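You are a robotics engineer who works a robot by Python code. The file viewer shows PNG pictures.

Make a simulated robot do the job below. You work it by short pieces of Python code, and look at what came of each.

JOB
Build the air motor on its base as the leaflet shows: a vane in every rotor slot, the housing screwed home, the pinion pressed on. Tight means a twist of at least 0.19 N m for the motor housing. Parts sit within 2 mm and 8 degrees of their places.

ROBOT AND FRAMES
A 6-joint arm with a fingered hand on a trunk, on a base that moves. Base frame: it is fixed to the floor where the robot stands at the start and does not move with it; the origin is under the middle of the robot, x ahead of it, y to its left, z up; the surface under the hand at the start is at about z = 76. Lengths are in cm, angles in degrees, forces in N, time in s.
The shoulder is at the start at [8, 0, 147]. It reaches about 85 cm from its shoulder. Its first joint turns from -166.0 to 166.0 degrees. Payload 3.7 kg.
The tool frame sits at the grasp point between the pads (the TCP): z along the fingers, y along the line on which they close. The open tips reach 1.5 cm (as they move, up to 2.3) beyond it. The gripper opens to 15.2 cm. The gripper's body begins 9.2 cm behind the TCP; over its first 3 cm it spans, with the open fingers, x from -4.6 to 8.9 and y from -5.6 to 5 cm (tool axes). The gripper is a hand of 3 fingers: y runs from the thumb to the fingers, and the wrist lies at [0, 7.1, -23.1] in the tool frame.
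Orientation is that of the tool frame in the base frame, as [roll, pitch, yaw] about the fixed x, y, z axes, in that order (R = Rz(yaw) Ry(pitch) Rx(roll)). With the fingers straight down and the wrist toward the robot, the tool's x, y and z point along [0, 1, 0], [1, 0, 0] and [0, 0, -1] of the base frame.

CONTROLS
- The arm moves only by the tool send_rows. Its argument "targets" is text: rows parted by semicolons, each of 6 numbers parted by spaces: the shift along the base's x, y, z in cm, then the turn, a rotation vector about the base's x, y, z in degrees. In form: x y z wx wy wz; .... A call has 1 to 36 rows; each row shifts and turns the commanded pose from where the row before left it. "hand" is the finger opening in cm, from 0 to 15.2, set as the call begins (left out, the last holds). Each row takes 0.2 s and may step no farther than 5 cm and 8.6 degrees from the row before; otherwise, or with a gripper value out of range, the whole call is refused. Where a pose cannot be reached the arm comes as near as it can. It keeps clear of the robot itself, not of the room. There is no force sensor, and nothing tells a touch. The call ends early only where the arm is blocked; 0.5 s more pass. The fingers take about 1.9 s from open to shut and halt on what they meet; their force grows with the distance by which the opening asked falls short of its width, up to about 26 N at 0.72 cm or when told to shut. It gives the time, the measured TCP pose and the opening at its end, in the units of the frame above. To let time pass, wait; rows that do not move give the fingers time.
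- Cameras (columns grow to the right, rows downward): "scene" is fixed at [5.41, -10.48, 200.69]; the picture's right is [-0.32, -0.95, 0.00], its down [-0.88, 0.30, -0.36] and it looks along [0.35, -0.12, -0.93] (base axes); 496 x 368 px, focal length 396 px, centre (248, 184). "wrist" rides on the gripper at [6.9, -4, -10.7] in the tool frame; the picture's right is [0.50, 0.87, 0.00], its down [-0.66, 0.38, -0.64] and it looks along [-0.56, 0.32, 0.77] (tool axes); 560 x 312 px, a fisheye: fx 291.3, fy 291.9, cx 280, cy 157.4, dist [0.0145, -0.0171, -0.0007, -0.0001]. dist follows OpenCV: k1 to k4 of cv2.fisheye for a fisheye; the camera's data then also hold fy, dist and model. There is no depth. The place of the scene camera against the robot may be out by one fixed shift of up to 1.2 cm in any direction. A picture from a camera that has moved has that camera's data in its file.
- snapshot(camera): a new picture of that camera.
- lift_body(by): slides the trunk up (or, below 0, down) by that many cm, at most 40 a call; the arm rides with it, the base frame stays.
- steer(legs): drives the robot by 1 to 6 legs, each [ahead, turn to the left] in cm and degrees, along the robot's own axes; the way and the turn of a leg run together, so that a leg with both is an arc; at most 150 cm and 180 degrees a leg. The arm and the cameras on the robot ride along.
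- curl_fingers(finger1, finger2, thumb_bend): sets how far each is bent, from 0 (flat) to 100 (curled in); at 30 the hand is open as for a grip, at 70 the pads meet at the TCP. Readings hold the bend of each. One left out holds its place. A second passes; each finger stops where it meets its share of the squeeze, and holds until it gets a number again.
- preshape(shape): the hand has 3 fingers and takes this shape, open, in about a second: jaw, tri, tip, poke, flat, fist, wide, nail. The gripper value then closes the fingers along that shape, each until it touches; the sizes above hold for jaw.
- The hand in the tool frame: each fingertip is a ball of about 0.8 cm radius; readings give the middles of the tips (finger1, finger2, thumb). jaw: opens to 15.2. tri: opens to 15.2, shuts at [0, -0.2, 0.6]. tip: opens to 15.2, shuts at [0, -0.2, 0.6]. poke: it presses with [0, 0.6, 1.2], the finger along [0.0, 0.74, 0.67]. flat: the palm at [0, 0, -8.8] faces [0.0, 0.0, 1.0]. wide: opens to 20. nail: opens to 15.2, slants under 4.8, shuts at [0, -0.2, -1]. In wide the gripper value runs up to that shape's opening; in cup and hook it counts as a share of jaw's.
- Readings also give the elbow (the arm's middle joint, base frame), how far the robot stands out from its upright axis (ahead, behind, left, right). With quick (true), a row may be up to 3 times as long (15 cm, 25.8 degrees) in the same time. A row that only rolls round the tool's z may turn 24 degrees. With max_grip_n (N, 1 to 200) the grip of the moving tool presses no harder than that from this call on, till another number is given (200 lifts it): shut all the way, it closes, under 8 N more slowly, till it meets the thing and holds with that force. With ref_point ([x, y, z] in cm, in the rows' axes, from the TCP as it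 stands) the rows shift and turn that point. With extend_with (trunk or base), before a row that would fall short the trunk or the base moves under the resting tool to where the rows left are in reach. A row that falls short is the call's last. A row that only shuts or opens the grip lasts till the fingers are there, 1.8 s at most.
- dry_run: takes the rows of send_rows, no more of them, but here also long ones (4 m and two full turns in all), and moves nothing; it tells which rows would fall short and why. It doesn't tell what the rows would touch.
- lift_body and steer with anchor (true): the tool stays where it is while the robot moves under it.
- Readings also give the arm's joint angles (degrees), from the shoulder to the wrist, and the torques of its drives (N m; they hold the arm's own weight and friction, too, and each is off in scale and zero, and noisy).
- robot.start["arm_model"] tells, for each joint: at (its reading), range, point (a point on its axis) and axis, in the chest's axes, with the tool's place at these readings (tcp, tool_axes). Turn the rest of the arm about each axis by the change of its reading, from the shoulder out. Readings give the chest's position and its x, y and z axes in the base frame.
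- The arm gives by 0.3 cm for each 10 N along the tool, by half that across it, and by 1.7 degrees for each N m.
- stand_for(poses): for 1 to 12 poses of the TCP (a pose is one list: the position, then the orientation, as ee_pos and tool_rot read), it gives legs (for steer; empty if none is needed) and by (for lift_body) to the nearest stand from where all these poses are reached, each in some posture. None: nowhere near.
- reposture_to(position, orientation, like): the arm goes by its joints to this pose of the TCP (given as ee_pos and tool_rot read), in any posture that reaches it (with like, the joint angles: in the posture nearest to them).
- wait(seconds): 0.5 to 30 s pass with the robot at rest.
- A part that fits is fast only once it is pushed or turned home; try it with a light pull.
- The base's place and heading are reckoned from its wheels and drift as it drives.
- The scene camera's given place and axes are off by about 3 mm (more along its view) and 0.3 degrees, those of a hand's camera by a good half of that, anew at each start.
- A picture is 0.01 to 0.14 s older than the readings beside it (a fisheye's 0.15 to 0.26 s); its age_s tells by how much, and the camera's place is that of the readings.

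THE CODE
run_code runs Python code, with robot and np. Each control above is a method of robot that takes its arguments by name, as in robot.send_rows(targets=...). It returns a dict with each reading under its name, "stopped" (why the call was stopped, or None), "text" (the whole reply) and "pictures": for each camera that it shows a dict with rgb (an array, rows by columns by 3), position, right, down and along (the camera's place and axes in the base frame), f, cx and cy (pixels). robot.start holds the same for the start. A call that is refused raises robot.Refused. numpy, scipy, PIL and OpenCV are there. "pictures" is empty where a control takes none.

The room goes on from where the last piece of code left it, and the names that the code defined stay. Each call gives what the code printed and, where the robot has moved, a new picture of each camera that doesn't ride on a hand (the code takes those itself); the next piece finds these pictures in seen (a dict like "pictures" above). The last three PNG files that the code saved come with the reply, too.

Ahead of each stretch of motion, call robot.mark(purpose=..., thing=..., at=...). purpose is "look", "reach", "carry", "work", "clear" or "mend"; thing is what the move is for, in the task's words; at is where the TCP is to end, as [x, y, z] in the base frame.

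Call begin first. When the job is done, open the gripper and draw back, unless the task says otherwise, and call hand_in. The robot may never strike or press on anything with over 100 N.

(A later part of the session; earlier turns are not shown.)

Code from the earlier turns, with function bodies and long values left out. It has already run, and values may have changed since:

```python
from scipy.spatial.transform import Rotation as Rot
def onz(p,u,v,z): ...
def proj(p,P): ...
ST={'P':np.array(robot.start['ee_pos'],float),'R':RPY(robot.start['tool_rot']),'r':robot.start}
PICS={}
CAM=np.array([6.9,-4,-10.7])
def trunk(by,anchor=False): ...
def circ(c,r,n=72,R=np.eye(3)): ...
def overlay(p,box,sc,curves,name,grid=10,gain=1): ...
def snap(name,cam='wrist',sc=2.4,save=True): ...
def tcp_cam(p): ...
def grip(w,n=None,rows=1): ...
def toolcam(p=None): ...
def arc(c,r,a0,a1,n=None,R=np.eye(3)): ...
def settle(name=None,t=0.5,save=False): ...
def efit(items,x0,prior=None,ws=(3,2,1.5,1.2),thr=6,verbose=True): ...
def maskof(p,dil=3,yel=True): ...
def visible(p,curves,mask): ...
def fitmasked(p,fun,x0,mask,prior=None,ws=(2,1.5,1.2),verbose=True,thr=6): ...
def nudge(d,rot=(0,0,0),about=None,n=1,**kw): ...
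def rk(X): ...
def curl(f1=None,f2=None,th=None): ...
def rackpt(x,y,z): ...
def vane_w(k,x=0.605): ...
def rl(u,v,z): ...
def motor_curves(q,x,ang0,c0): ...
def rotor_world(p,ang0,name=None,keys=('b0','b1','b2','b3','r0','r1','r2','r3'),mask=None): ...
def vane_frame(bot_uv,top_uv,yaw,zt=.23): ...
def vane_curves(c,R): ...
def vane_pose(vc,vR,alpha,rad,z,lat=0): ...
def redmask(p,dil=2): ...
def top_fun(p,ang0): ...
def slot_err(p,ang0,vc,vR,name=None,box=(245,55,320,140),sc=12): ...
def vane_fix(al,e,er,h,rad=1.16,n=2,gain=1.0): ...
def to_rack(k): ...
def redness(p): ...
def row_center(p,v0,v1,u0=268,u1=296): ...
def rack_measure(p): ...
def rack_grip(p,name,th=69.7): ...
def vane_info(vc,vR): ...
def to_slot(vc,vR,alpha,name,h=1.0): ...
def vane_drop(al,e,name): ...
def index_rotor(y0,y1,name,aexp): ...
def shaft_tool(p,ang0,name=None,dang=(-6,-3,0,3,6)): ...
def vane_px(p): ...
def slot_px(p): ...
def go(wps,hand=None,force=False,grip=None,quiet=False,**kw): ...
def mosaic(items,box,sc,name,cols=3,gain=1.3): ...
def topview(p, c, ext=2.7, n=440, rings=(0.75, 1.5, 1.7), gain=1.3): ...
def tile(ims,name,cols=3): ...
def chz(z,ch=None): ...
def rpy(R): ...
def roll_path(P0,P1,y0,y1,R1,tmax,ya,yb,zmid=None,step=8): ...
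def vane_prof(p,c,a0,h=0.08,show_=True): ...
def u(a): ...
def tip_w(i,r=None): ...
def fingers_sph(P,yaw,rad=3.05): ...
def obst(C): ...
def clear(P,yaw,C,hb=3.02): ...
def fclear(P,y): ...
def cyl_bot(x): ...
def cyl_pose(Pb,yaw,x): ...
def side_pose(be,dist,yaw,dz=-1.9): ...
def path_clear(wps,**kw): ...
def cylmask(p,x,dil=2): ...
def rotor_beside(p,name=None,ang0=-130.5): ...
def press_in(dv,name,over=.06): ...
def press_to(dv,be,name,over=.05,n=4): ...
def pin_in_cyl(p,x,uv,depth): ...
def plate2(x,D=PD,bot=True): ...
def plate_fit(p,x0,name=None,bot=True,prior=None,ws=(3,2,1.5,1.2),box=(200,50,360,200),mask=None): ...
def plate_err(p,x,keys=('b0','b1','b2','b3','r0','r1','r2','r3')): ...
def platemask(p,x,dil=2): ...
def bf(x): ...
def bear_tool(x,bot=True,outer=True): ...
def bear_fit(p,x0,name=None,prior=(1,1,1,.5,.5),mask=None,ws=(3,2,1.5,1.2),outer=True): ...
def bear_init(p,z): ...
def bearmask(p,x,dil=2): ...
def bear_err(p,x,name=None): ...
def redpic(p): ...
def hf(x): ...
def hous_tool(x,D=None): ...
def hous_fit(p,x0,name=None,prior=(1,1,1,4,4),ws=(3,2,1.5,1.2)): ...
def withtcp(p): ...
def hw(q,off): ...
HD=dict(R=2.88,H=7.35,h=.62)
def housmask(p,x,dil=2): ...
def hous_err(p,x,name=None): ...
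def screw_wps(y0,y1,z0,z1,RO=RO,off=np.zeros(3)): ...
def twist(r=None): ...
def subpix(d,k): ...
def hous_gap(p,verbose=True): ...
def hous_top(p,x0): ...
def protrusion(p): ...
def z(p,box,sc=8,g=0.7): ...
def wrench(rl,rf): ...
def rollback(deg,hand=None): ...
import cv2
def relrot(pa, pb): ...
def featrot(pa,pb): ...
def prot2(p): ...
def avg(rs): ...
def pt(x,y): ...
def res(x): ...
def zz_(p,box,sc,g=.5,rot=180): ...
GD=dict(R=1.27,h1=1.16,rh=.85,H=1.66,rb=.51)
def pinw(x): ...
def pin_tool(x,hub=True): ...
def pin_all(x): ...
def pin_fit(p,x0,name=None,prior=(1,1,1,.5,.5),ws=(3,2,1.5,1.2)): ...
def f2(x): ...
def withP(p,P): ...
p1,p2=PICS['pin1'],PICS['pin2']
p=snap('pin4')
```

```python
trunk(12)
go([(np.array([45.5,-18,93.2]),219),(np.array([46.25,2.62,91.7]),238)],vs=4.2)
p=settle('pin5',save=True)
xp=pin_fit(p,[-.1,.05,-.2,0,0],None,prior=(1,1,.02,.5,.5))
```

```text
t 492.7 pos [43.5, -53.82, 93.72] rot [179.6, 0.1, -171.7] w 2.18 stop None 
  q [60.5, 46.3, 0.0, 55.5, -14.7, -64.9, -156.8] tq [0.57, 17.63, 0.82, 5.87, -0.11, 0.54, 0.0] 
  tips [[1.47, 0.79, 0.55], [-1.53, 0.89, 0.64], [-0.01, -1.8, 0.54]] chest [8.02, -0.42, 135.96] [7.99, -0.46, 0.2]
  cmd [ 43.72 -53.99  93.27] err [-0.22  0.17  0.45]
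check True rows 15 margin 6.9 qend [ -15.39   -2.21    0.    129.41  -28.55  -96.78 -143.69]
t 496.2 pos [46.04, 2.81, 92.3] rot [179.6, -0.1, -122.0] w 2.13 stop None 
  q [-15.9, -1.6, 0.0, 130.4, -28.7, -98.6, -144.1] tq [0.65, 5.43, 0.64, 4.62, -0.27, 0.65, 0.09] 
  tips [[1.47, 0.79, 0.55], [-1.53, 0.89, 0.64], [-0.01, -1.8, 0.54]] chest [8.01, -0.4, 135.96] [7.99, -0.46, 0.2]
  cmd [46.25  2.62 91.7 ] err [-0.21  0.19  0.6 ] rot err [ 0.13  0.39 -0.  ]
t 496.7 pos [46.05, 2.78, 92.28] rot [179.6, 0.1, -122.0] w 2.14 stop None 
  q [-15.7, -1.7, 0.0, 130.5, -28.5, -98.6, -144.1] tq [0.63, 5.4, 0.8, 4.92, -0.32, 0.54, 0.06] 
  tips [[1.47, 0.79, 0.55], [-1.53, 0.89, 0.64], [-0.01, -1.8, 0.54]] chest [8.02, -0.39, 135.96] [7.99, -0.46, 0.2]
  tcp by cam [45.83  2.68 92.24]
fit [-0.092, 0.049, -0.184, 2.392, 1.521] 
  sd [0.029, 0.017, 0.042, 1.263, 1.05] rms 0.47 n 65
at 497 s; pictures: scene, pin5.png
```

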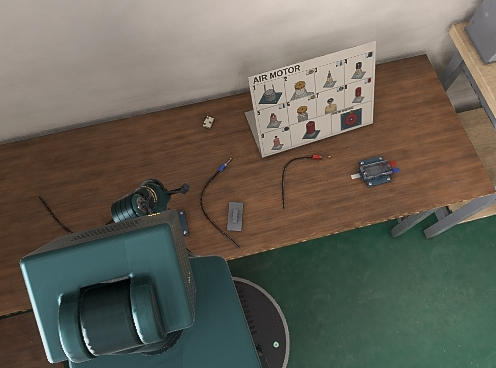

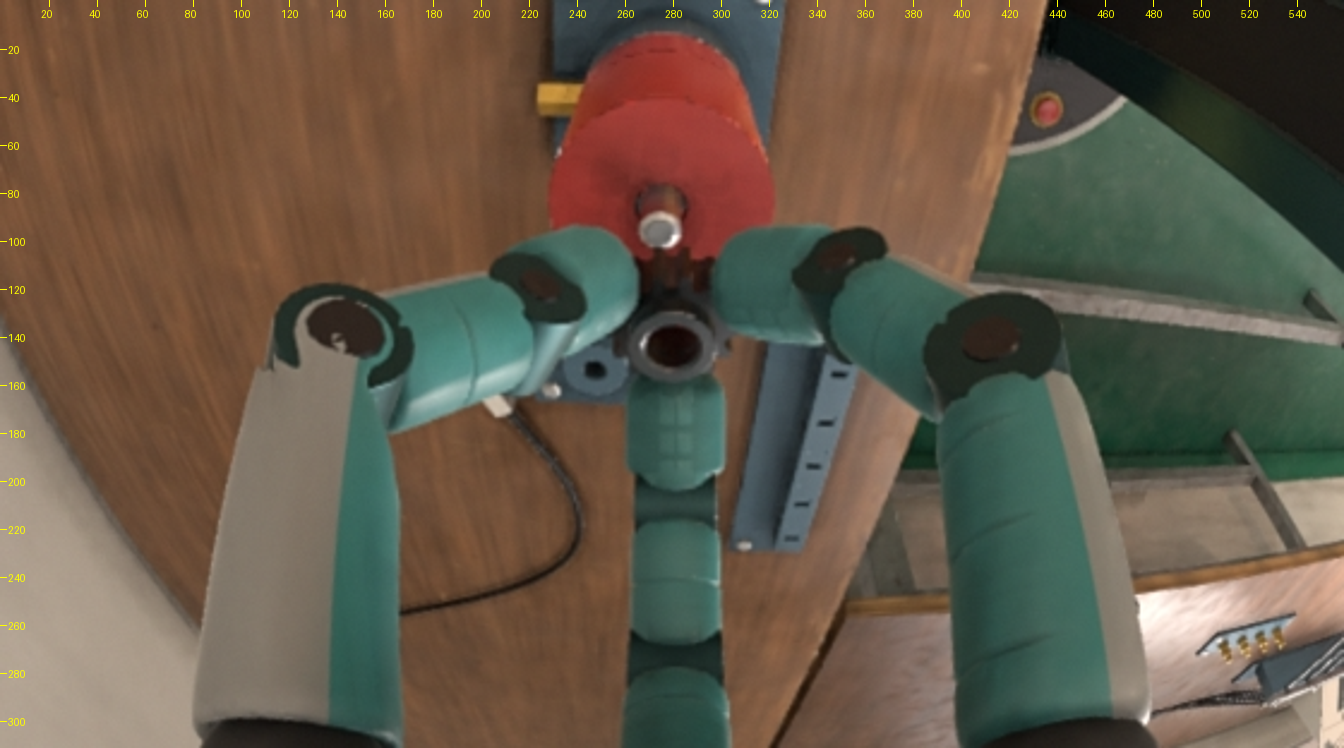

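```python
p=PICS['pin5'];t=toolcam(p)
def pinmask(p,x,m=2):
    t=toolcam(p);M=np.zeros((312,560),np.uint8)
    pts=np.vstack([proj(t,c) for c in pin_all(x)]).astype(np.float32)
    cv2.fillConvexPoly(M,cv2.convexHull(pts).round().astype(np.int32),1)
    return cv2.dilate(M,np.ones((2*m+1,2*m+1),np.uint8))>0
def top_fit(p,y0,xp,name=None,tip=True):
    t=toolcam(p);P,R=tcp_cam(p);dn=R.T@np.array([0,0,-1.]);Rt=Rot.align_vectors([dn],[[0,0,1]])[0].as_matrix()
    mk=maskof(p,2,False)|pinmask(p,xp)
    f=lambda y:[circ(np.zeros(3),HD['R']-.02,90)@Rt.T+y[:3]]
    y,g=fitmasked(t,f,y0,mk,prior=[1,1,1],ws=(4,3,2,1.5,1.2),thr=2,verbose=True)
    C=g(y)+[circ(-dn*1.27+y,.49),circ(-dn*1.37+y,.39),circ(y,.62),circ(y+dn*HD['H'],HD['R'])]
    if name: overlay(t,(215,5,335,165),6,C,name,gain=1.3)
    return y,dn
P,R=tcp_cam(p);y0=R.T@(np.array([46.15,2.65,86.87])-P);print(y0)
y,dn=top_fit(p,y0,xp,'topfit.png');print(y,dn,'world',P+R@y)
f=lambda s:[circ(np.array(s[:3]),s[3],30)]
s=efit([(t,f)],np.r_[y-dn*1.27,.49],prior=[1,1,.005,1],ws=(2,1.5,1.2),thr=4);print('tip',s,'expected',y-dn*1.27)
```

```text
[-0.13 -0.32  5.37]
fit [-0.011, -0.359, 5.219] 
  sd [0.015, 0.01, 0.053] rms 0.42 n 49
[-0.01 -0.36  5.22] [ 0.   -0.01  1.  ] world [46.12  2.53 87.02]
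fit [0.009, -0.375, 3.949, 0.498] 
  sd [0.006, 0.005, 0.004, 0.003] rms 0.25 n 35
tip [ 0.01 -0.37  3.95  0.5 ] expected [-0.01 -0.35  3.95]
at 497 s; pictures: topfit.png
```

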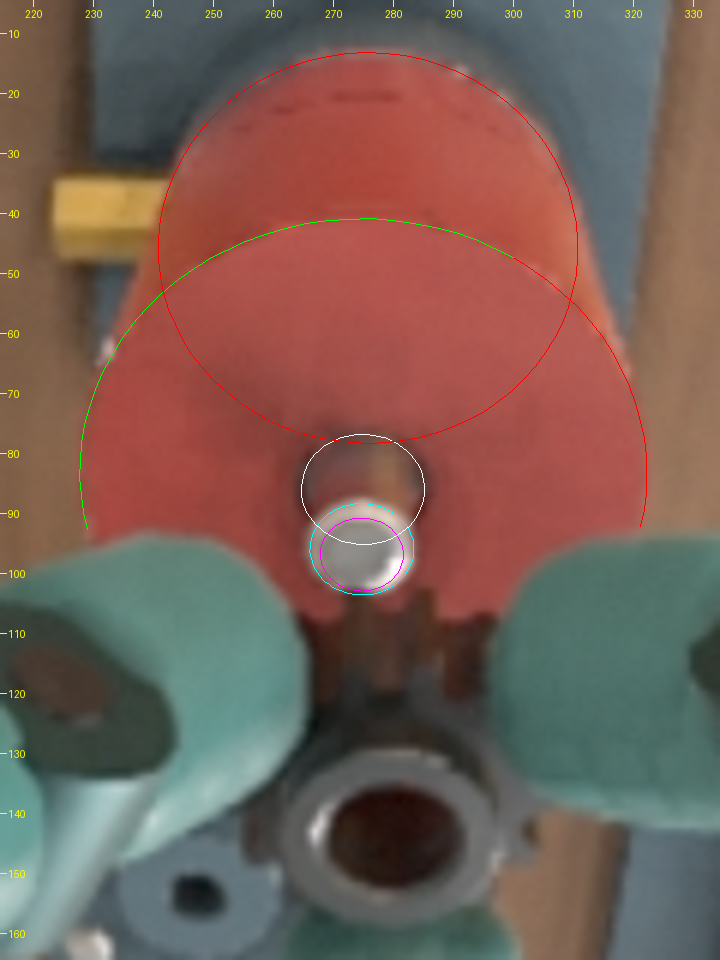

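```python
dt=np.array([-.01+.09,-.36-.05+.02,0]);dw=R@dt;dw[2]=0;print(dw)
Rc=Rot.from_rotvec(np.radians([-.1,-.35,0])).as_matrix()@ST['R']
go([(ST['P']+dw+[0,0,-1.0],Rc),(ST['P']+dw+[0,0,-1.9],Rc)],vs=.6)
p=settle('pin6',save=True)
xp=pin_fit(p,[-.09,.05,-.18,0,0],None,prior=(1,1,.005,.1,.1))
P,R=tcp_cam(p);y,dn=top_fit(p,[-.1,.05,3.3],xp,'topfit.png');print(y,dn,'world',P+R@y)
```

```text
[ 0.29 -0.27  0.  ]
check True rows 5 margin 18.0 qend [ -14.72   -3.73    0.    126.29  -28.18  -92.11 -141.91]
t 498.2 pos [46.33, 2.46, 90.37] rot [180.0, 0.2, -122.0] w 2.14 stop None 
  q [-15.1, -3.2, 0.0, 127.3, -28.1, -93.8, -142.2] tq [-0.26, 5.32, 0.87, 4.64, -0.4, 0.59, 0.12] 
  tips [[1.47, 0.79, 0.55], [-1.53, 0.89, 0.64], [-0.01, -1.8, 0.54]] chest [8.02, -0.4, 135.96] [7.99, -0.46, 0.2]
  cmd [46.54  2.35 89.8 ] err [-0.21  0.11  0.57] rot err [0.27 0.24 0.  ]
t 498.7 pos [46.33, 2.49, 90.36] rot [180.0, 0.2, -122.0] w 2.14 stop None 
  q [-15.2, -3.2, 0.0, 127.3, -28.2, -93.8, -142.2] tq [0.25, 5.61, 0.8, 5.1, -0.37, 0.53, 0.02] 
  tips [[1.47, 0.79, 0.55], [-1.53, 0.89, 0.64], [-0.01, -1.8, 0.54]] chest [8.02, -0.4, 135.96] [7.99, -0.46, 0.2]
  tcp by cam [46.35  2.44 90.4 ]
fit [-0.093, 0.046, -0.178, 0.047, 0.052] 
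  sd [0.01, 0.009, 0.009, 0.199, 0.203] rms 0.52 n 69
fit [0.125, -0.07, 2.722] 
  sd [0.021, 0.015, 0.063] rms 0.52 n 37
[ 0.13 -0.07  2.72] [0. 0. 1.] world [46.35  2.3  87.68]
at 499 s; pictures: scene, pin6.png, topfit.png
```

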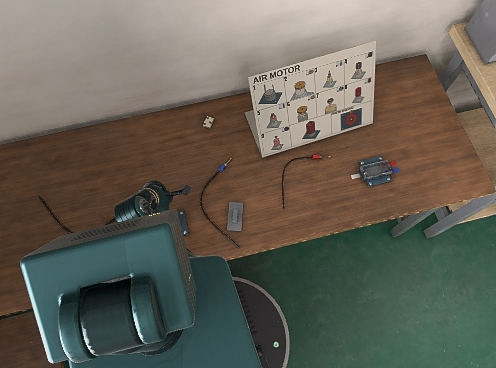

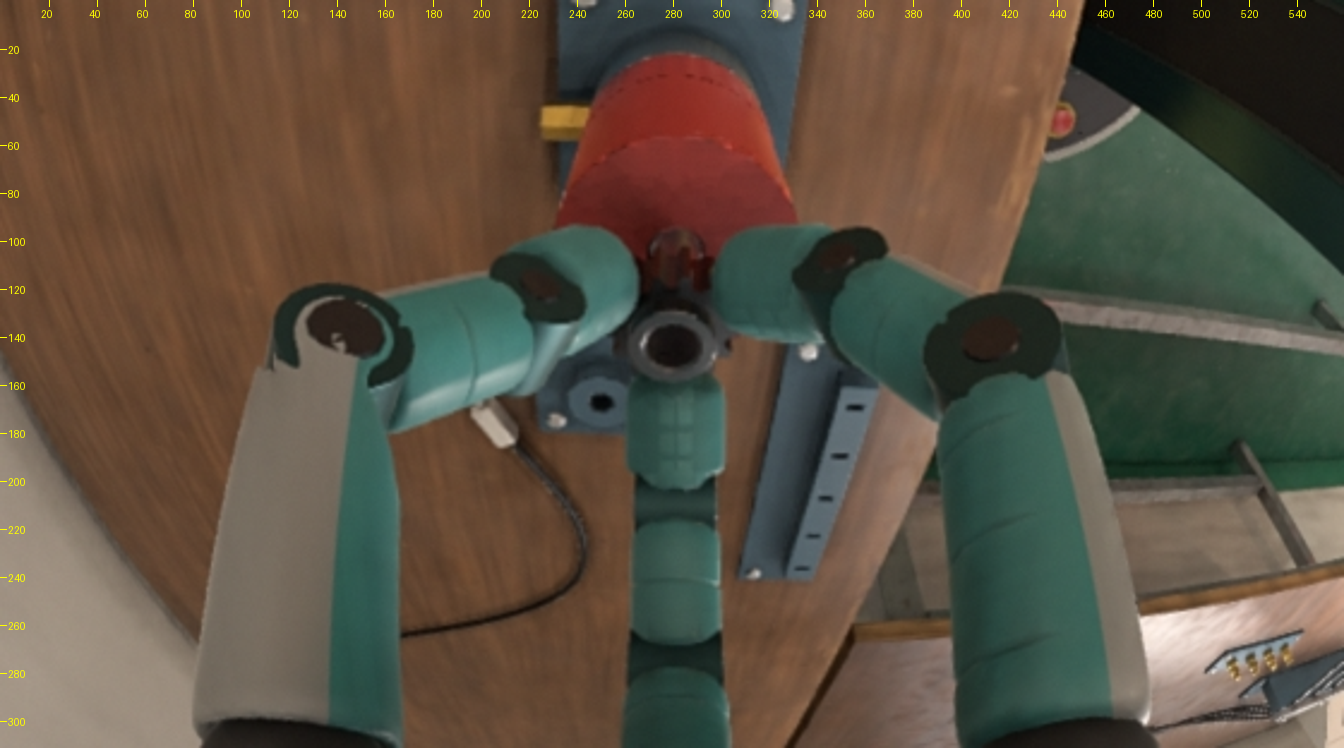

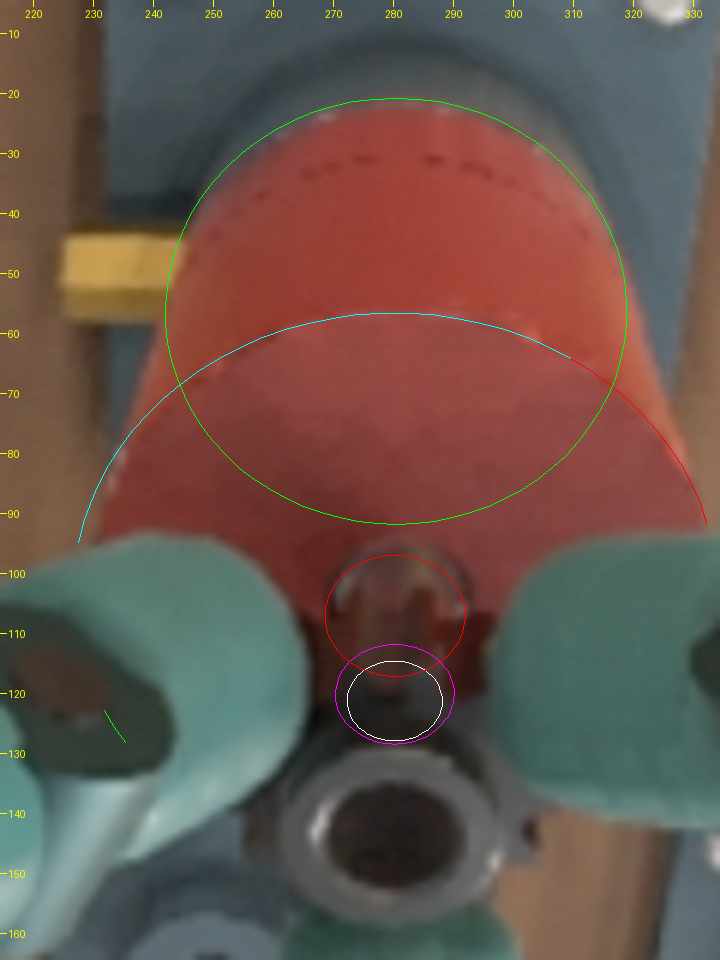

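```python
def top_fit(p,y0,xp,name=None,zsd=.1):
    t=toolcam(p);P,R=tcp_cam(p);dn=R.T@np.array([0,0,-1.]);Rt=Rot.align_vectors([dn],[[0,0,1]])[0].as_matrix()
    mk=maskof(p,2,False)|pinmask(p,xp)
    a=p['rgb'].astype(float);red=np.clip((a[...,0]-a[...,1])/(a[...,0]+a[...,1]+1)*500,0,255);tr=dict(t);tr['rgb']=np.repeat(red[...,None],3,2).astype(np.uint8)
    for k in list(tr):
        if k.startswith('_') or k in('g','gray'): tr.pop(k)
    def side(y):
        C=[]
        for sg in (1,-1):
            pts=[]
            for h in np.linspace(.3,6.3,24):
                c=y[:3]+dn*h;v=CAM-c;v-=dn*(v@dn);D=np.linalg.norm(v);v/=D;ca=HD['R']/D
                pts.append(c+HD['R']*(ca*v+sg*np.sqrt(1-ca*ca)*np.cross(dn,v)))
            C.append(np.array(pts))
        C.append(arc(np.zeros(3),HD['R'],-30-50,-30+50,24)@Rt.T+y[:3]+dn*HD['H'])
        return C
    top=lambda y:[arc(np.zeros(3),HD['R']-.02,-30-52,-30+52,30)@Rt.T+y[:3]]
    vis=visible(t,side(np.array(y0,float)),mk)
    sd=lambda y:[c[v] for c,v in zip(side(y),vis) if v.sum()>2]
    y=efit([(tr,sd),(t,top)],y0,prior=[1,1,zsd],ws=(2.5,2,1.5,1.2),thr=2)
    if name: overlay(t,(215,5,345,165),6,sd(y)+top(y)+[circ(-dn*1.27+y,.49),circ(y,.62),circ(y,HD['R'])],name,gain=1.3)
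    return y,dn
y5,_=top_fit(PICS['pin5'],[0,-.36,5.25],xp,None)
y6,dn=top_fit(PICS['pin6'],[-.1,.1,3.35],xp,'topfit.png')
print(y5,y6)
```

```text
fit [0.074, -0.377, 4.948] 
  sd [0.017, 0.012, 0.083] rms 0.48 n 94
fit [0.053, 0.035, 3.06] 
  sd [0.017, 0.011, 0.068] rms 0.52 n 96
[ 0.07 -0.38  4.95] [0.05 0.04 3.06]
at 499 s; pictures: topfit.png
```

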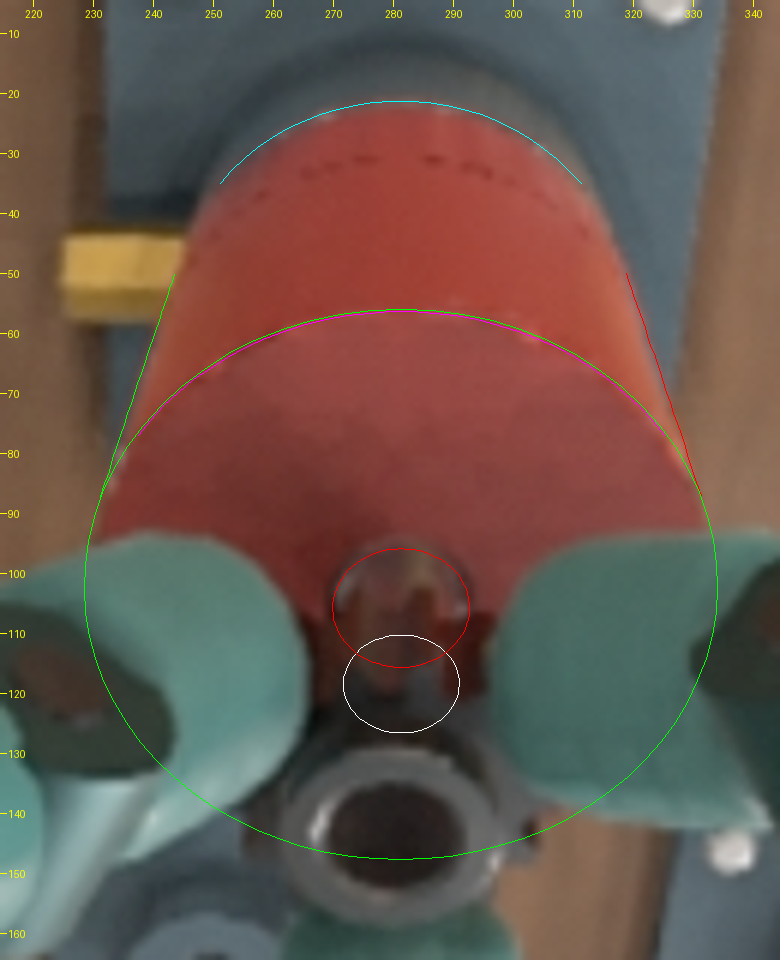

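```python
r0=ST['r'];r0b=PICS['pin6']['r']
dw=R@np.array([.025,.043,0]);dw[2]=0
nudge(dw+[0,0,-1.0],n=5)
p=settle('pin7',save=True)
wrench(ST['r'],r0)
xp7=pin_fit(p,xp,'pinfit.png',prior=(1,1,.3,.1,.1))
y7,dn=top_fit(p,y6-[0,0,1.0],xp7,'topfit.png');print(y7-y6)
```

```text
check True rows 5 margin 21.0 qend [ -14.77   -4.53    0.    124.76  -28.19  -90.08 -140.77]
t 500.2 pos [46.31, 2.47, 89.35] rot [180.0, 0.2, -122.0] w 2.14 stop None 
  q [-15.2, -4.0, 0.0, 125.7, -28.1, -91.7, -141.1] tq [0.22, 5.35, 0.94, 5.03, -0.36, 0.63, 0.11] 
  tips [[1.47, 0.79, 0.55], [-1.53, 0.89, 0.64], [-0.01, -1.8, 0.54]] chest [8.01, -0.4, 135.95] [7.99, -0.46, 0.2]
  cmd [46.49  2.35 88.8 ] err [-0.18  0.12  0.55] rot err [0.27 0.24 0.  ]
t 500.7 pos [46.32, 2.47, 89.36] rot [180.0, 0.2, -122.0] w 2.11 stop None 
  q [-15.2, -4.0, 0.0, 125.7, -28.1, -91.7, -141.1] tq [0.29, 5.7, 0.81, 5.21, -0.32, 0.59, 0.08] 
  tips [[1.47, 0.79, 0.55], [-1.53, 0.89, 0.64], [-0.01, -1.82, 0.64]] chest [8.02, -0.4, 135.96] [7.99, -0.46, 0.2]
  tcp by cam [46.19  2.5  89.48]
F [-0.01 -0.18  0.09] M [ 0.12 -0.06  0.02]
fit [-0.215, 0.113, 0.006, 0.068, 0.071] 
  sd [0.05, 0.028, 0.075, 0.158, 0.157] rms 0.46 n 60
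fit [0.05, 0.037, 1.924] 
  sd [0.012, 0.009, 0.042] rms 0.41 n 92
[-0.    0.   -1.14]
at 501 s; pictures: scene, pin7.png, pinfit.png, topfit.png
```

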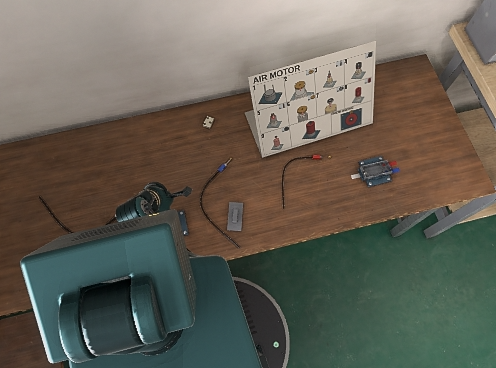

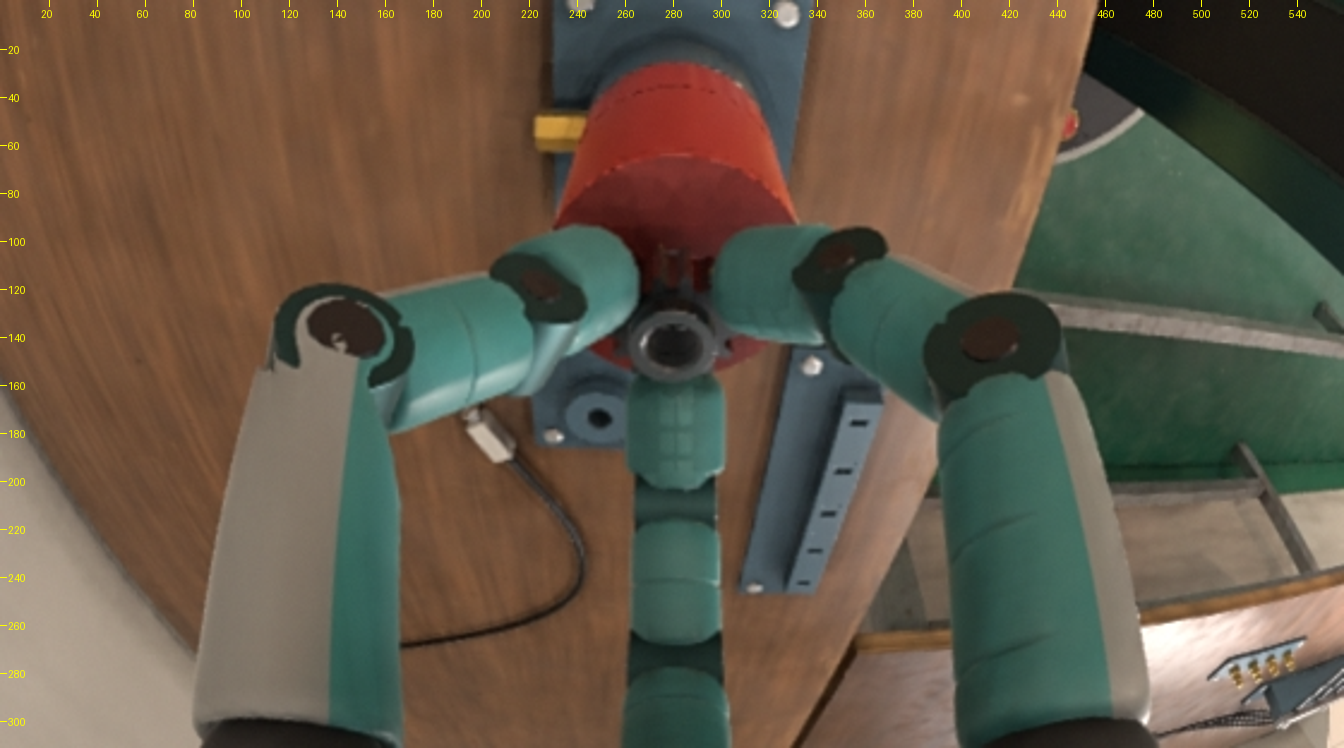

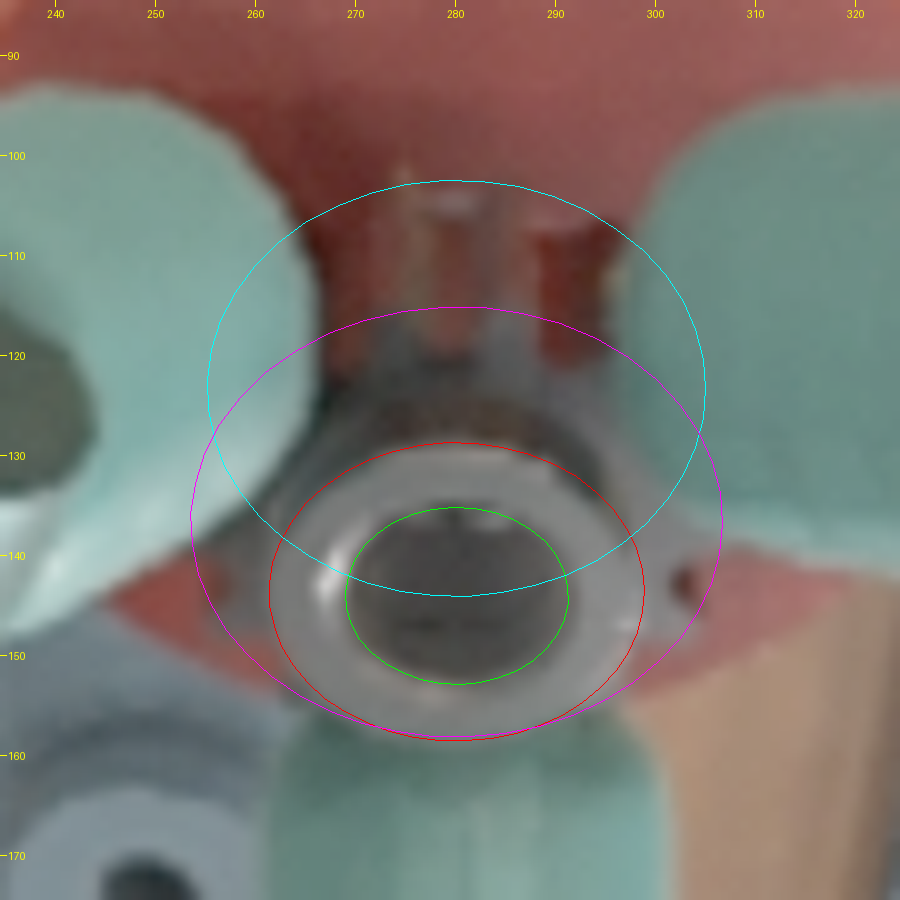

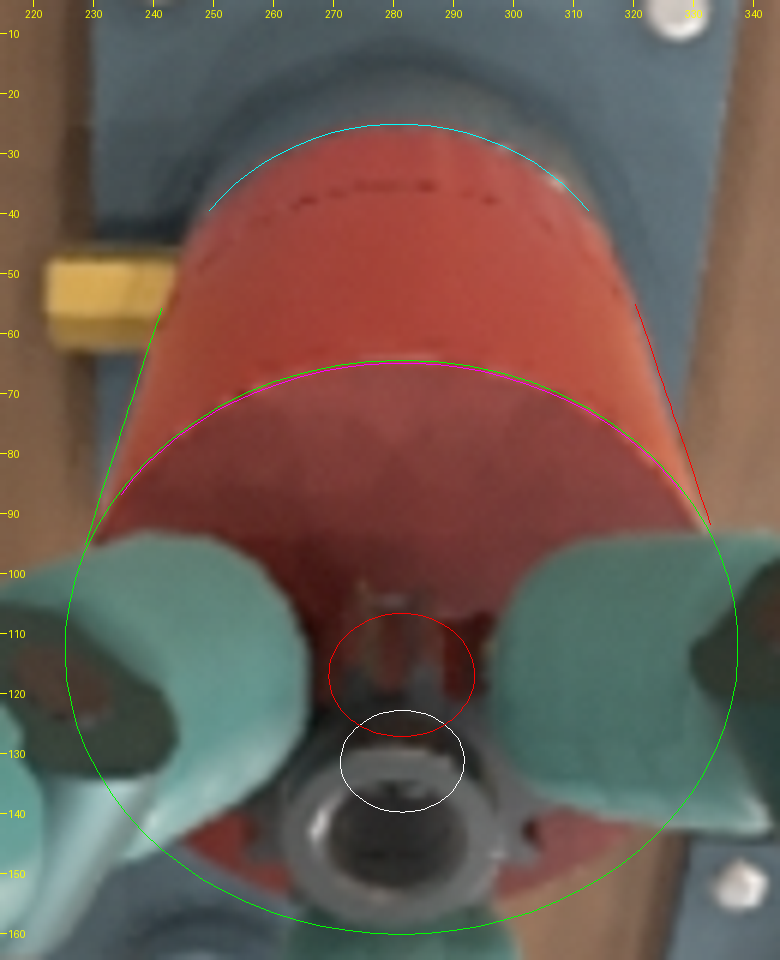

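```python
robot.mark(purpose='work',thing='pinion',at=[46.3,2.5,88.4])
nudge([0,0,-.9],n=5,hand=0,grip=24)
p=settle('pin8',save=False)
wrench(ST['r'],r0)
xp8=pin_fit(p,xp,'pinfit.png',prior=(1,1,.3,.1,.1))
y8,dn=top_fit(p,y7-[0,0,.7],xp8,'topfit.png');print(y8-y6)
```

```text
check True rows 5 margin 22.5 qend [ -14.77   -5.12    0.    123.26  -28.2   -88.24 -139.78]
t 502.2 pos [46.25, 2.5, 88.58] rot [-179.9, 0.3, -122.0] w 2.18 stop None 
  q [-15.2, -4.7, 0.0, 124.6, -28.2, -90.1, -140.2] tq [0.26, 4.33, 0.92, 3.58, 0.1, 0.32, 0.11] 
  tips [[1.4, 0.92, 0.48], [-1.61, 0.84, 0.49], [0.01, -1.68, 0.43]] chest [7.86, -0.56, 135.91] [7.99, -0.46, 0.2]
  cmd [46.49  2.35 87.9 ] err [-0.24  0.15  0.68] rot err [0.3  0.11 0.  ]
t 502.7 pos [46.25, 2.5, 88.58] rot [-179.9, 0.3, -122.0] w 2.18 stop None 
  q [-15.2, -4.7, 0.0, 124.6, -28.2, -90.1, -140.2] tq [-0.07, 4.24, 0.89, 3.86, 0.08, 0.38, 0.16] 
  tips [[1.4, 0.92, 0.48], [-1.61, 0.84, 0.49], [0.01, -1.68, 0.43]] chest [7.87, -0.55, 135.91] [7.99, -0.46, 0.2]
  tcp by cam [46.2   2.47 88.55]
F [-0.54  0.94 -4.92] M [ 0.05 -0.23  0.02]
fit [-0.248, 0.116, -0.071, 0.029, 0.067] 
  sd [0.058, 0.032, 0.086, 0.174, 0.173] rms 0.51 n 56
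fit [-0.026, 0.011, 1.277] 
  sd [0.013, 0.009, 0.042] rms 0.43 n 92
[-0.08 -0.02 -1.78]
at 503 s; pictures: scene, pinfit.png, topfit.png
```

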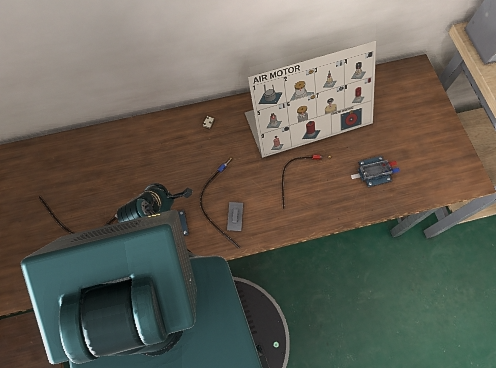

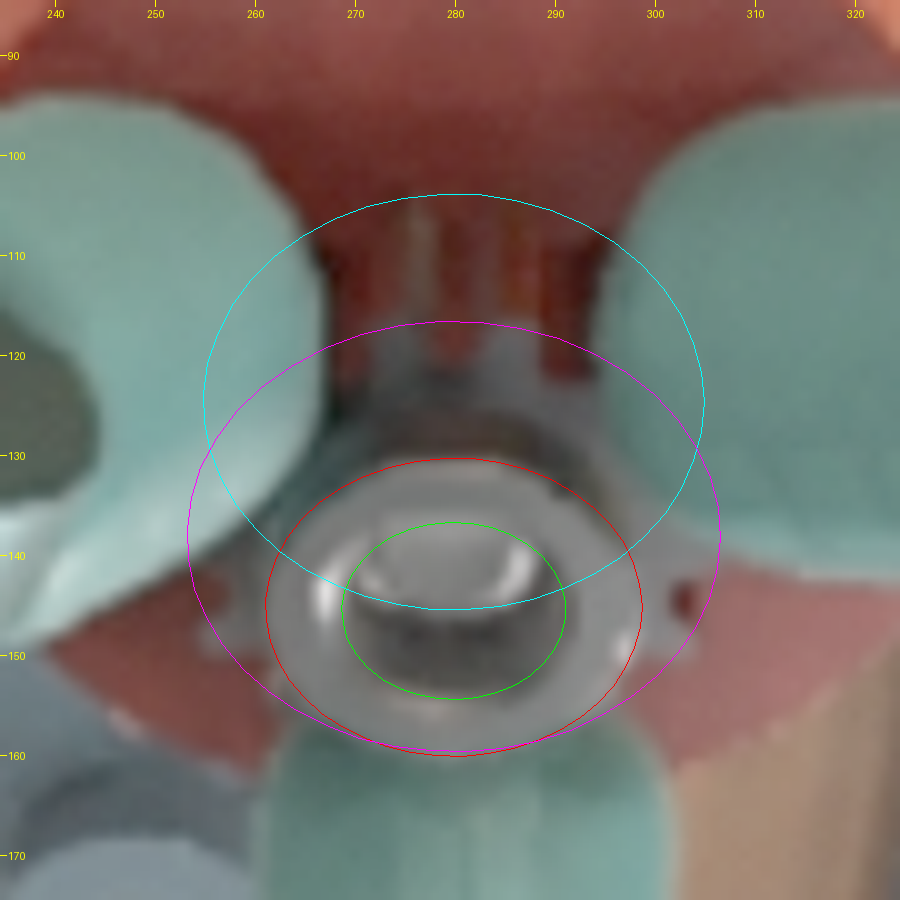

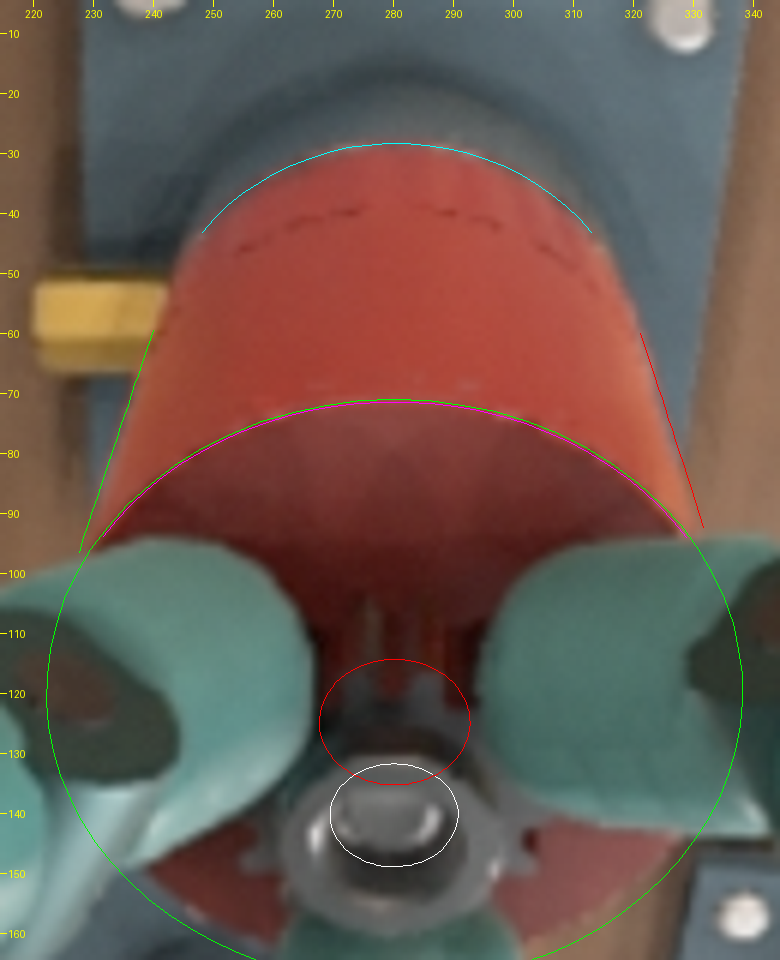

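```python
def bore_depth(p,name=None):
    t=toolcam(p);x=pin_fit(p,[-.15,.07,-.25,0,0],None,prior=(1,1,.02,.1,.1))
    uc=proj(t,x[:3])[0];c=int(round(uc[0]-.5));col=p['rgb'][:,c-2:c+3].astype(float).mean((1,2));d=-np.gradient(col)
    lo=int(uc[1]-6);k=lo+np.argmax(d[lo:int(uc[1]+8)]);vs=subpix(d,k)
    eb=np.array([np.cos(np.radians(-30.1)),np.sin(np.radians(-30.1)),0]);hs=np.arange(-.5,1.5,.005)
    v=np.array([proj(t,x[:3]-eb*.49+[0,0,h])[0][1] for h in hs]);h=hs[np.argmin(abs(v-vs))]
    print('  hub v %.2f shaft far edge v %.2f -> shoulder %.2f under the hub top'%(uc[1],vs,h));return x,h
bore_depth(PICS['pin8'])
nudge([0,0,-.6],n=4)
p=settle('pin9',save=False)
wrench(ST['r'],r0)
xp9,h=bore_depth(p)
y9,dn=top_fit(p,y8-[0,0,.2],xp9,None);print(y9-y6)
mosaic(['pin7','pin8','pin9'],(245,85,315,170),6,'press.png',gain=1.8)
```

```text
fit [-0.135, 0.066, -0.23, 0.011, 0.029] 
  sd [0.038, 0.022, 0.053, 0.184, 0.193] rms 0.55 n 54
  hub v 145.82 shaft far edge v 146.20 -> shoulder 0.60 under the hub top
check True rows 4 margin 24.2 qend [ -15.01   -5.14    0.    122.02  -28.35  -87.22 -139.  ]
t 504.0 pos [46.38, 2.37, 88.58] rot [-179.6, 0.5, -122.0] w 2.22 stop None 
  q [-15.1, -4.8, 0.0, 124.3, -28.1, -89.4, -139.9] tq [0.17, 1.34, 0.9, 0.65, 0.38, 0.08, 0.15] 
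  tips [[1.4, 0.92, 0.48], [-1.61, 0.84, 0.49], [0.01, -1.68, 0.43]] chest [7.77, -0.56, 135.93] [7.99, -0.46, 0.2]
  cmd [46.49  2.35 87.3 ] err [-0.11  0.02  1.28] rot err [ 0.31 -0.25 -0.  ]
t 504.5 pos [46.38, 2.37, 88.58] rot [-179.6, 0.5, -122.0] w 2.23 stop None 
  q [-15.1, -4.8, 0.0, 124.3, -28.1, -89.4, -140.0] tq [0.26, 1.3, 0.94, 0.65, 0.35, 0.15, 0.18] 
  tips [[1.4, 0.92, 0.48], [-1.61, 0.84, 0.49], [0.01, -1.68, 0.43]] chest [7.77, -0.56, 135.92] [7.99, -0.46, 0.2]
  tcp by cam [46.16  2.5  88.6 ]
F [  0.79  -0.17 -16.8 ] M [ 0.11 -0.4   0.06]
fit [-0.206, 0.119, -0.215, -0.0, 0.05] 
  sd [0.038, 0.022, 0.056, 0.148, 0.174] rms 0.45 n 58
  hub v 147.14 shaft far edge v 147.88 -> shoulder 0.57 under the hub top
fit [0.003, 0.04, 1.124] 
  sd [0.014, 0.01, 0.045] rms 0.44 n 88
[-0.05  0.01 -1.94]
at 505 s; pictures: scene, press.png
```

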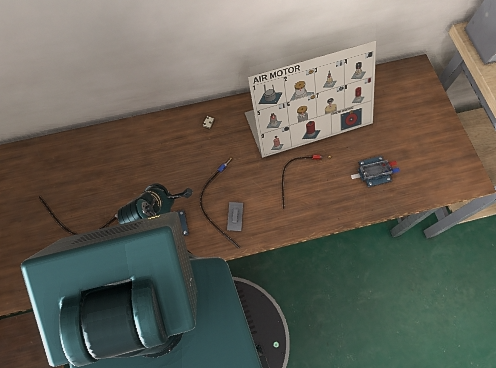

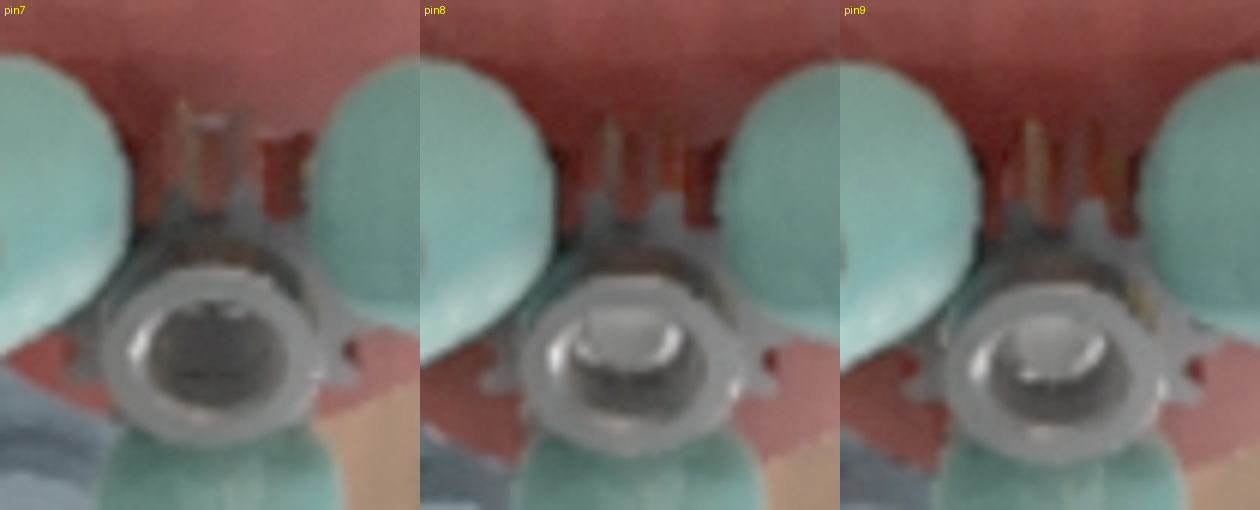

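```python
nudge([0,0,1.05],n=4)
p=settle('pin10',save=False)
wrench(ST['r'],r0)
xp10,h=bore_depth(p)
y10,dn=top_fit(p,y8+[0,0,.2],xp10,None);print(y10-y6)
mosaic(['pin8','pin9','pin10'],(245,85,315,170),6,'press.png',gain=1.8)
# shaft's stand-out over the housing, from the close picture with the open hand
pe=PICS['s5e'];te=toolcam(pe);ye=hous_top(pe,[0,0.08,-5.2,0,0])
f=lambda s:[circ(ye[:3]+[s[2],s[3],-s[0]],s[1],36)]
s=efit([(te,f)],[1.27,.49,0,0],prior=[1,.02,.01,.01],ws=(3,2,1.5,1.2),thr=3)
overlay(te,(250,215,320,295),10,f(s)+[circ(ye[:3],.62),circ(ye[:3],.49),circ(ye[:3]-[0,0,s[0]+.1],.39)],'shaft.png')
```

```text
check True rows 4 margin 23.4 qend [ -14.98   -4.33    0.    123.6   -28.29  -89.31 -140.16]
t 505.8 pos [46.33, 2.49, 88.72] rot [-180.0, 0.2, -121.9] w 2.22 stop None 
  q [-15.3, -4.5, 0.0, 124.9, -28.2, -90.7, -140.5] tq [0.23, 6.87, 0.78, 6.5, -0.44, 0.7, 0.08] 
  tips [[1.4, 0.92, 0.48], [-1.61, 0.84, 0.49], [0.01, -1.68, 0.43]] chest [8.2, -0.34, 135.93] [7.99, -0.46, 0.2]
  cmd [46.49  2.35 88.35] err [-0.16  0.14  0.37] rot err [0.27 0.24 0.1 ]
t 506.3 pos [46.34, 2.49, 88.72] rot [-180.0, 0.2, -121.9] w 2.22 stop None 
  q [-15.3, -4.5, 0.0, 124.9, -28.2, -90.7, -140.5] tq [0.22, 6.8, 0.72, 6.34, -0.45, 0.89, 0.12] 
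  tips [[1.4, 0.92, 0.48], [-1.61, 0.84, 0.49], [0.01, -1.68, 0.43]] chest [8.2, -0.34, 135.93] [7.99, -0.46, 0.2]
  tcp by cam [46.22  2.56 88.76]
F [-0.22 -0.06  3.5 ] M [ 0.13 -0.22  0.04]
fit [-0.102, 0.08, -0.238, -0.002, 0.014] 
  sd [0.029, 0.019, 0.044, 0.185, 0.188] rms 0.56 n 58
  hub v 145.56 shaft far edge v 145.45 -> shoulder 0.64 under the hub top
fit [0.027, 0.002, 1.414] 
  sd [0.013, 0.009, 0.04] rms 0.42 n 95
[-0.03 -0.03 -1.65]
fit [1.339, 0.504, 0.007, 0.021] 
  sd [0.016, 0.006, 0.023, 0.016] rms 0.52 n 35
at 506 s; pictures: scene, press.png, shaft.png
```

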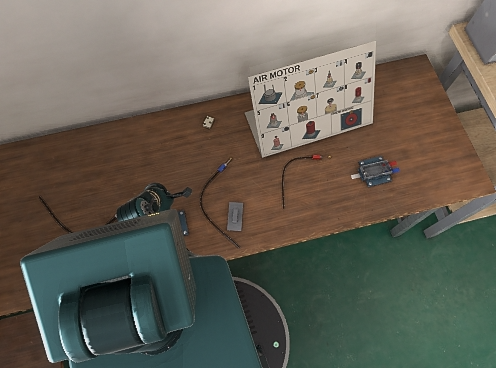

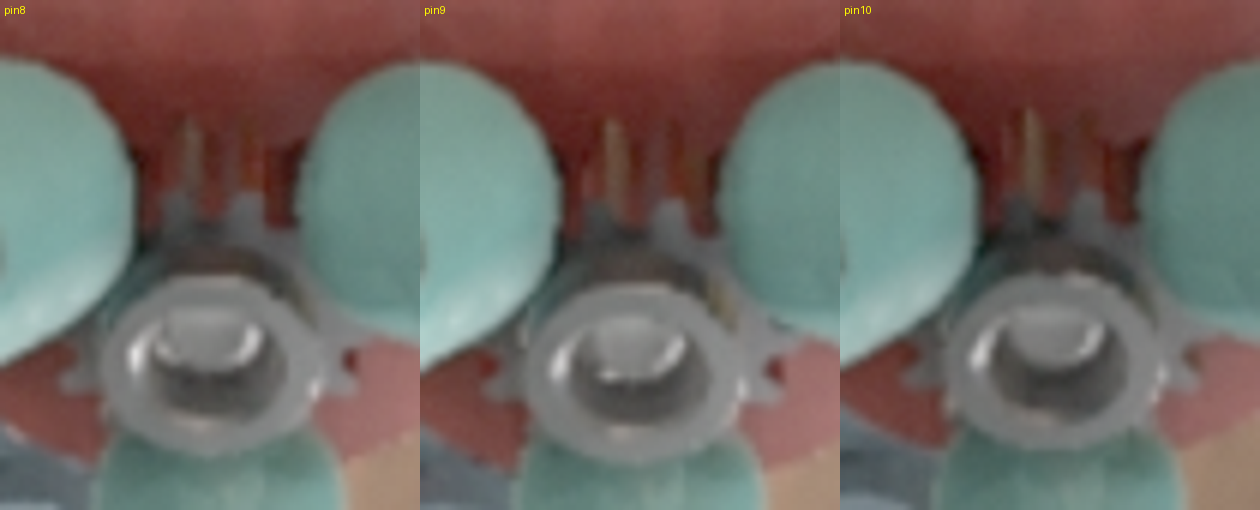

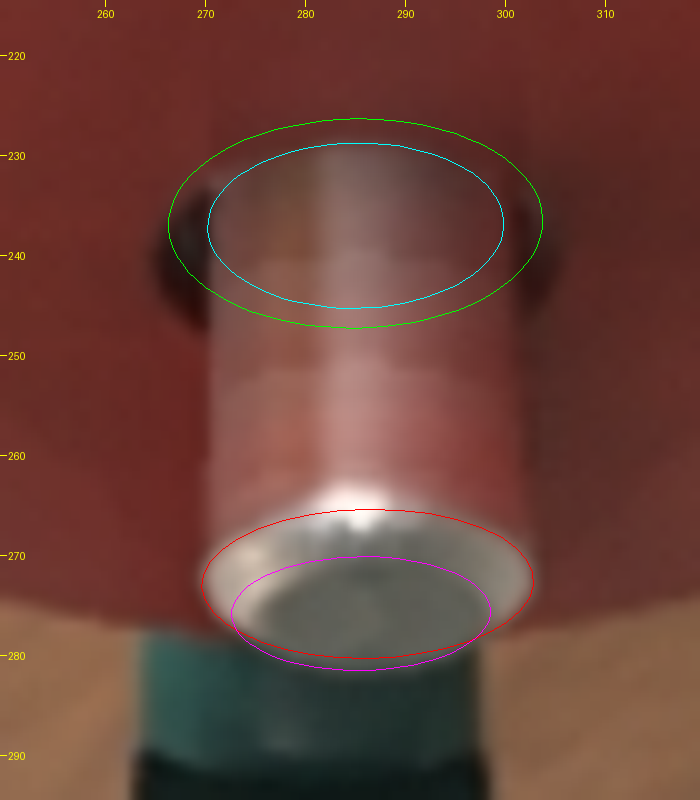

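```python
robot.mark(purpose='work',thing='pinion',at=[46.3,2.5,90.3])
grip(3.2,200,rows=1)
pa=snap('pin11',save=False)
go([(ST['P']+[0,0,2.0],ST['R'])],vs=1.0)
pb=settle('pin12',save=True);r1=ST['r']
xa,h=bore_depth(pa)
P,R=tcp_cam(pb);xb=pin_fit(pb,[-.1,.05,1.8,0,0],'pinfit.png',prior=(1,1,.3,.1,.1))
y12,dn=top_fit(pb,y6+[0,0,.5],xb,None);print(y12-y6)
```

```text
t 507.6 pos [46.31, 2.47, 88.84] rot [-180.0, 0.3, -121.9] w 3.25 stop None 
  q [-15.3, -4.4, 0.0, 125.1, -28.1, -90.8, -140.5] tq [0.18, 4.87, 0.68, 4.78, -0.37, 0.52, 0.08] 
  tips [[2.02, 1.16, 0.53], [-2.01, 1.15, 0.58], [0.03, -2.33, 0.51]] chest [8.17, -0.34, 135.94] [7.99, -0.46, 0.2]
check True rows 3 margin 19.5 qend [ -14.73   -3.61    0.    127.55  -28.22  -93.32 -142.55]
t 508.6 pos [46.37, 2.59, 90.88] rot [-180.0, 0.3, -121.9] w 3.14 stop None 
  q [-15.3, -2.8, 0.0, 127.9, -28.3, -94.7, -142.6] tq [-0.23, 5.8, 0.87, 5.13, -0.42, 0.44, 0.04] 
  tips [[2.09, 1.25, 0.6], [-2.15, 1.21, 0.72], [-0.08, -2.47, 0.53]] chest [8.18, -0.34, 135.94] [7.99, -0.46, 0.2]
  cmd [46.49  2.35 90.35] err [-0.12  0.24  0.53] rot err [0.35 0.19 0.1 ]
t 509.1 pos [46.37, 2.61, 90.87] rot [-180.0, 0.3, -121.9] w 3.14 stop None 
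  q [-15.3, -2.8, 0.0, 127.9, -28.3, -94.7, -142.6] tq [0.23, 5.8, 0.63, 4.67, -0.35, 0.52, 0.06] 
  tips [[2.09, 1.25, 0.6], [-2.15, 1.21, 0.72], [-0.08, -2.47, 0.53]] chest [8.18, -0.34, 135.94] [7.99, -0.46, 0.2]
  tcp by cam [46.4   2.52 90.88]
fit [-0.127, 0.13, -0.255, 0.003, -0.008] 
  sd [0.028, 0.018, 0.039, 0.196, 0.197] rms 0.59 n 49
  hub v 146.61 shaft far edge v 141.21 -> shoulder 1.06 under the hub top
fit [-0.123, 0.138, 2.165, -0.006, -0.006] 
  sd [0.057, 0.032, 0.104, 0.167, 0.167] rms 0.50 n 69
fit [0.117, 0.024, 3.368] 
  sd [0.017, 0.01, 0.07] rms 0.49 n 92
[ 0.06 -0.01  0.31]
at 509 s; pictures: scene, pin12.png, pinfit.png
```

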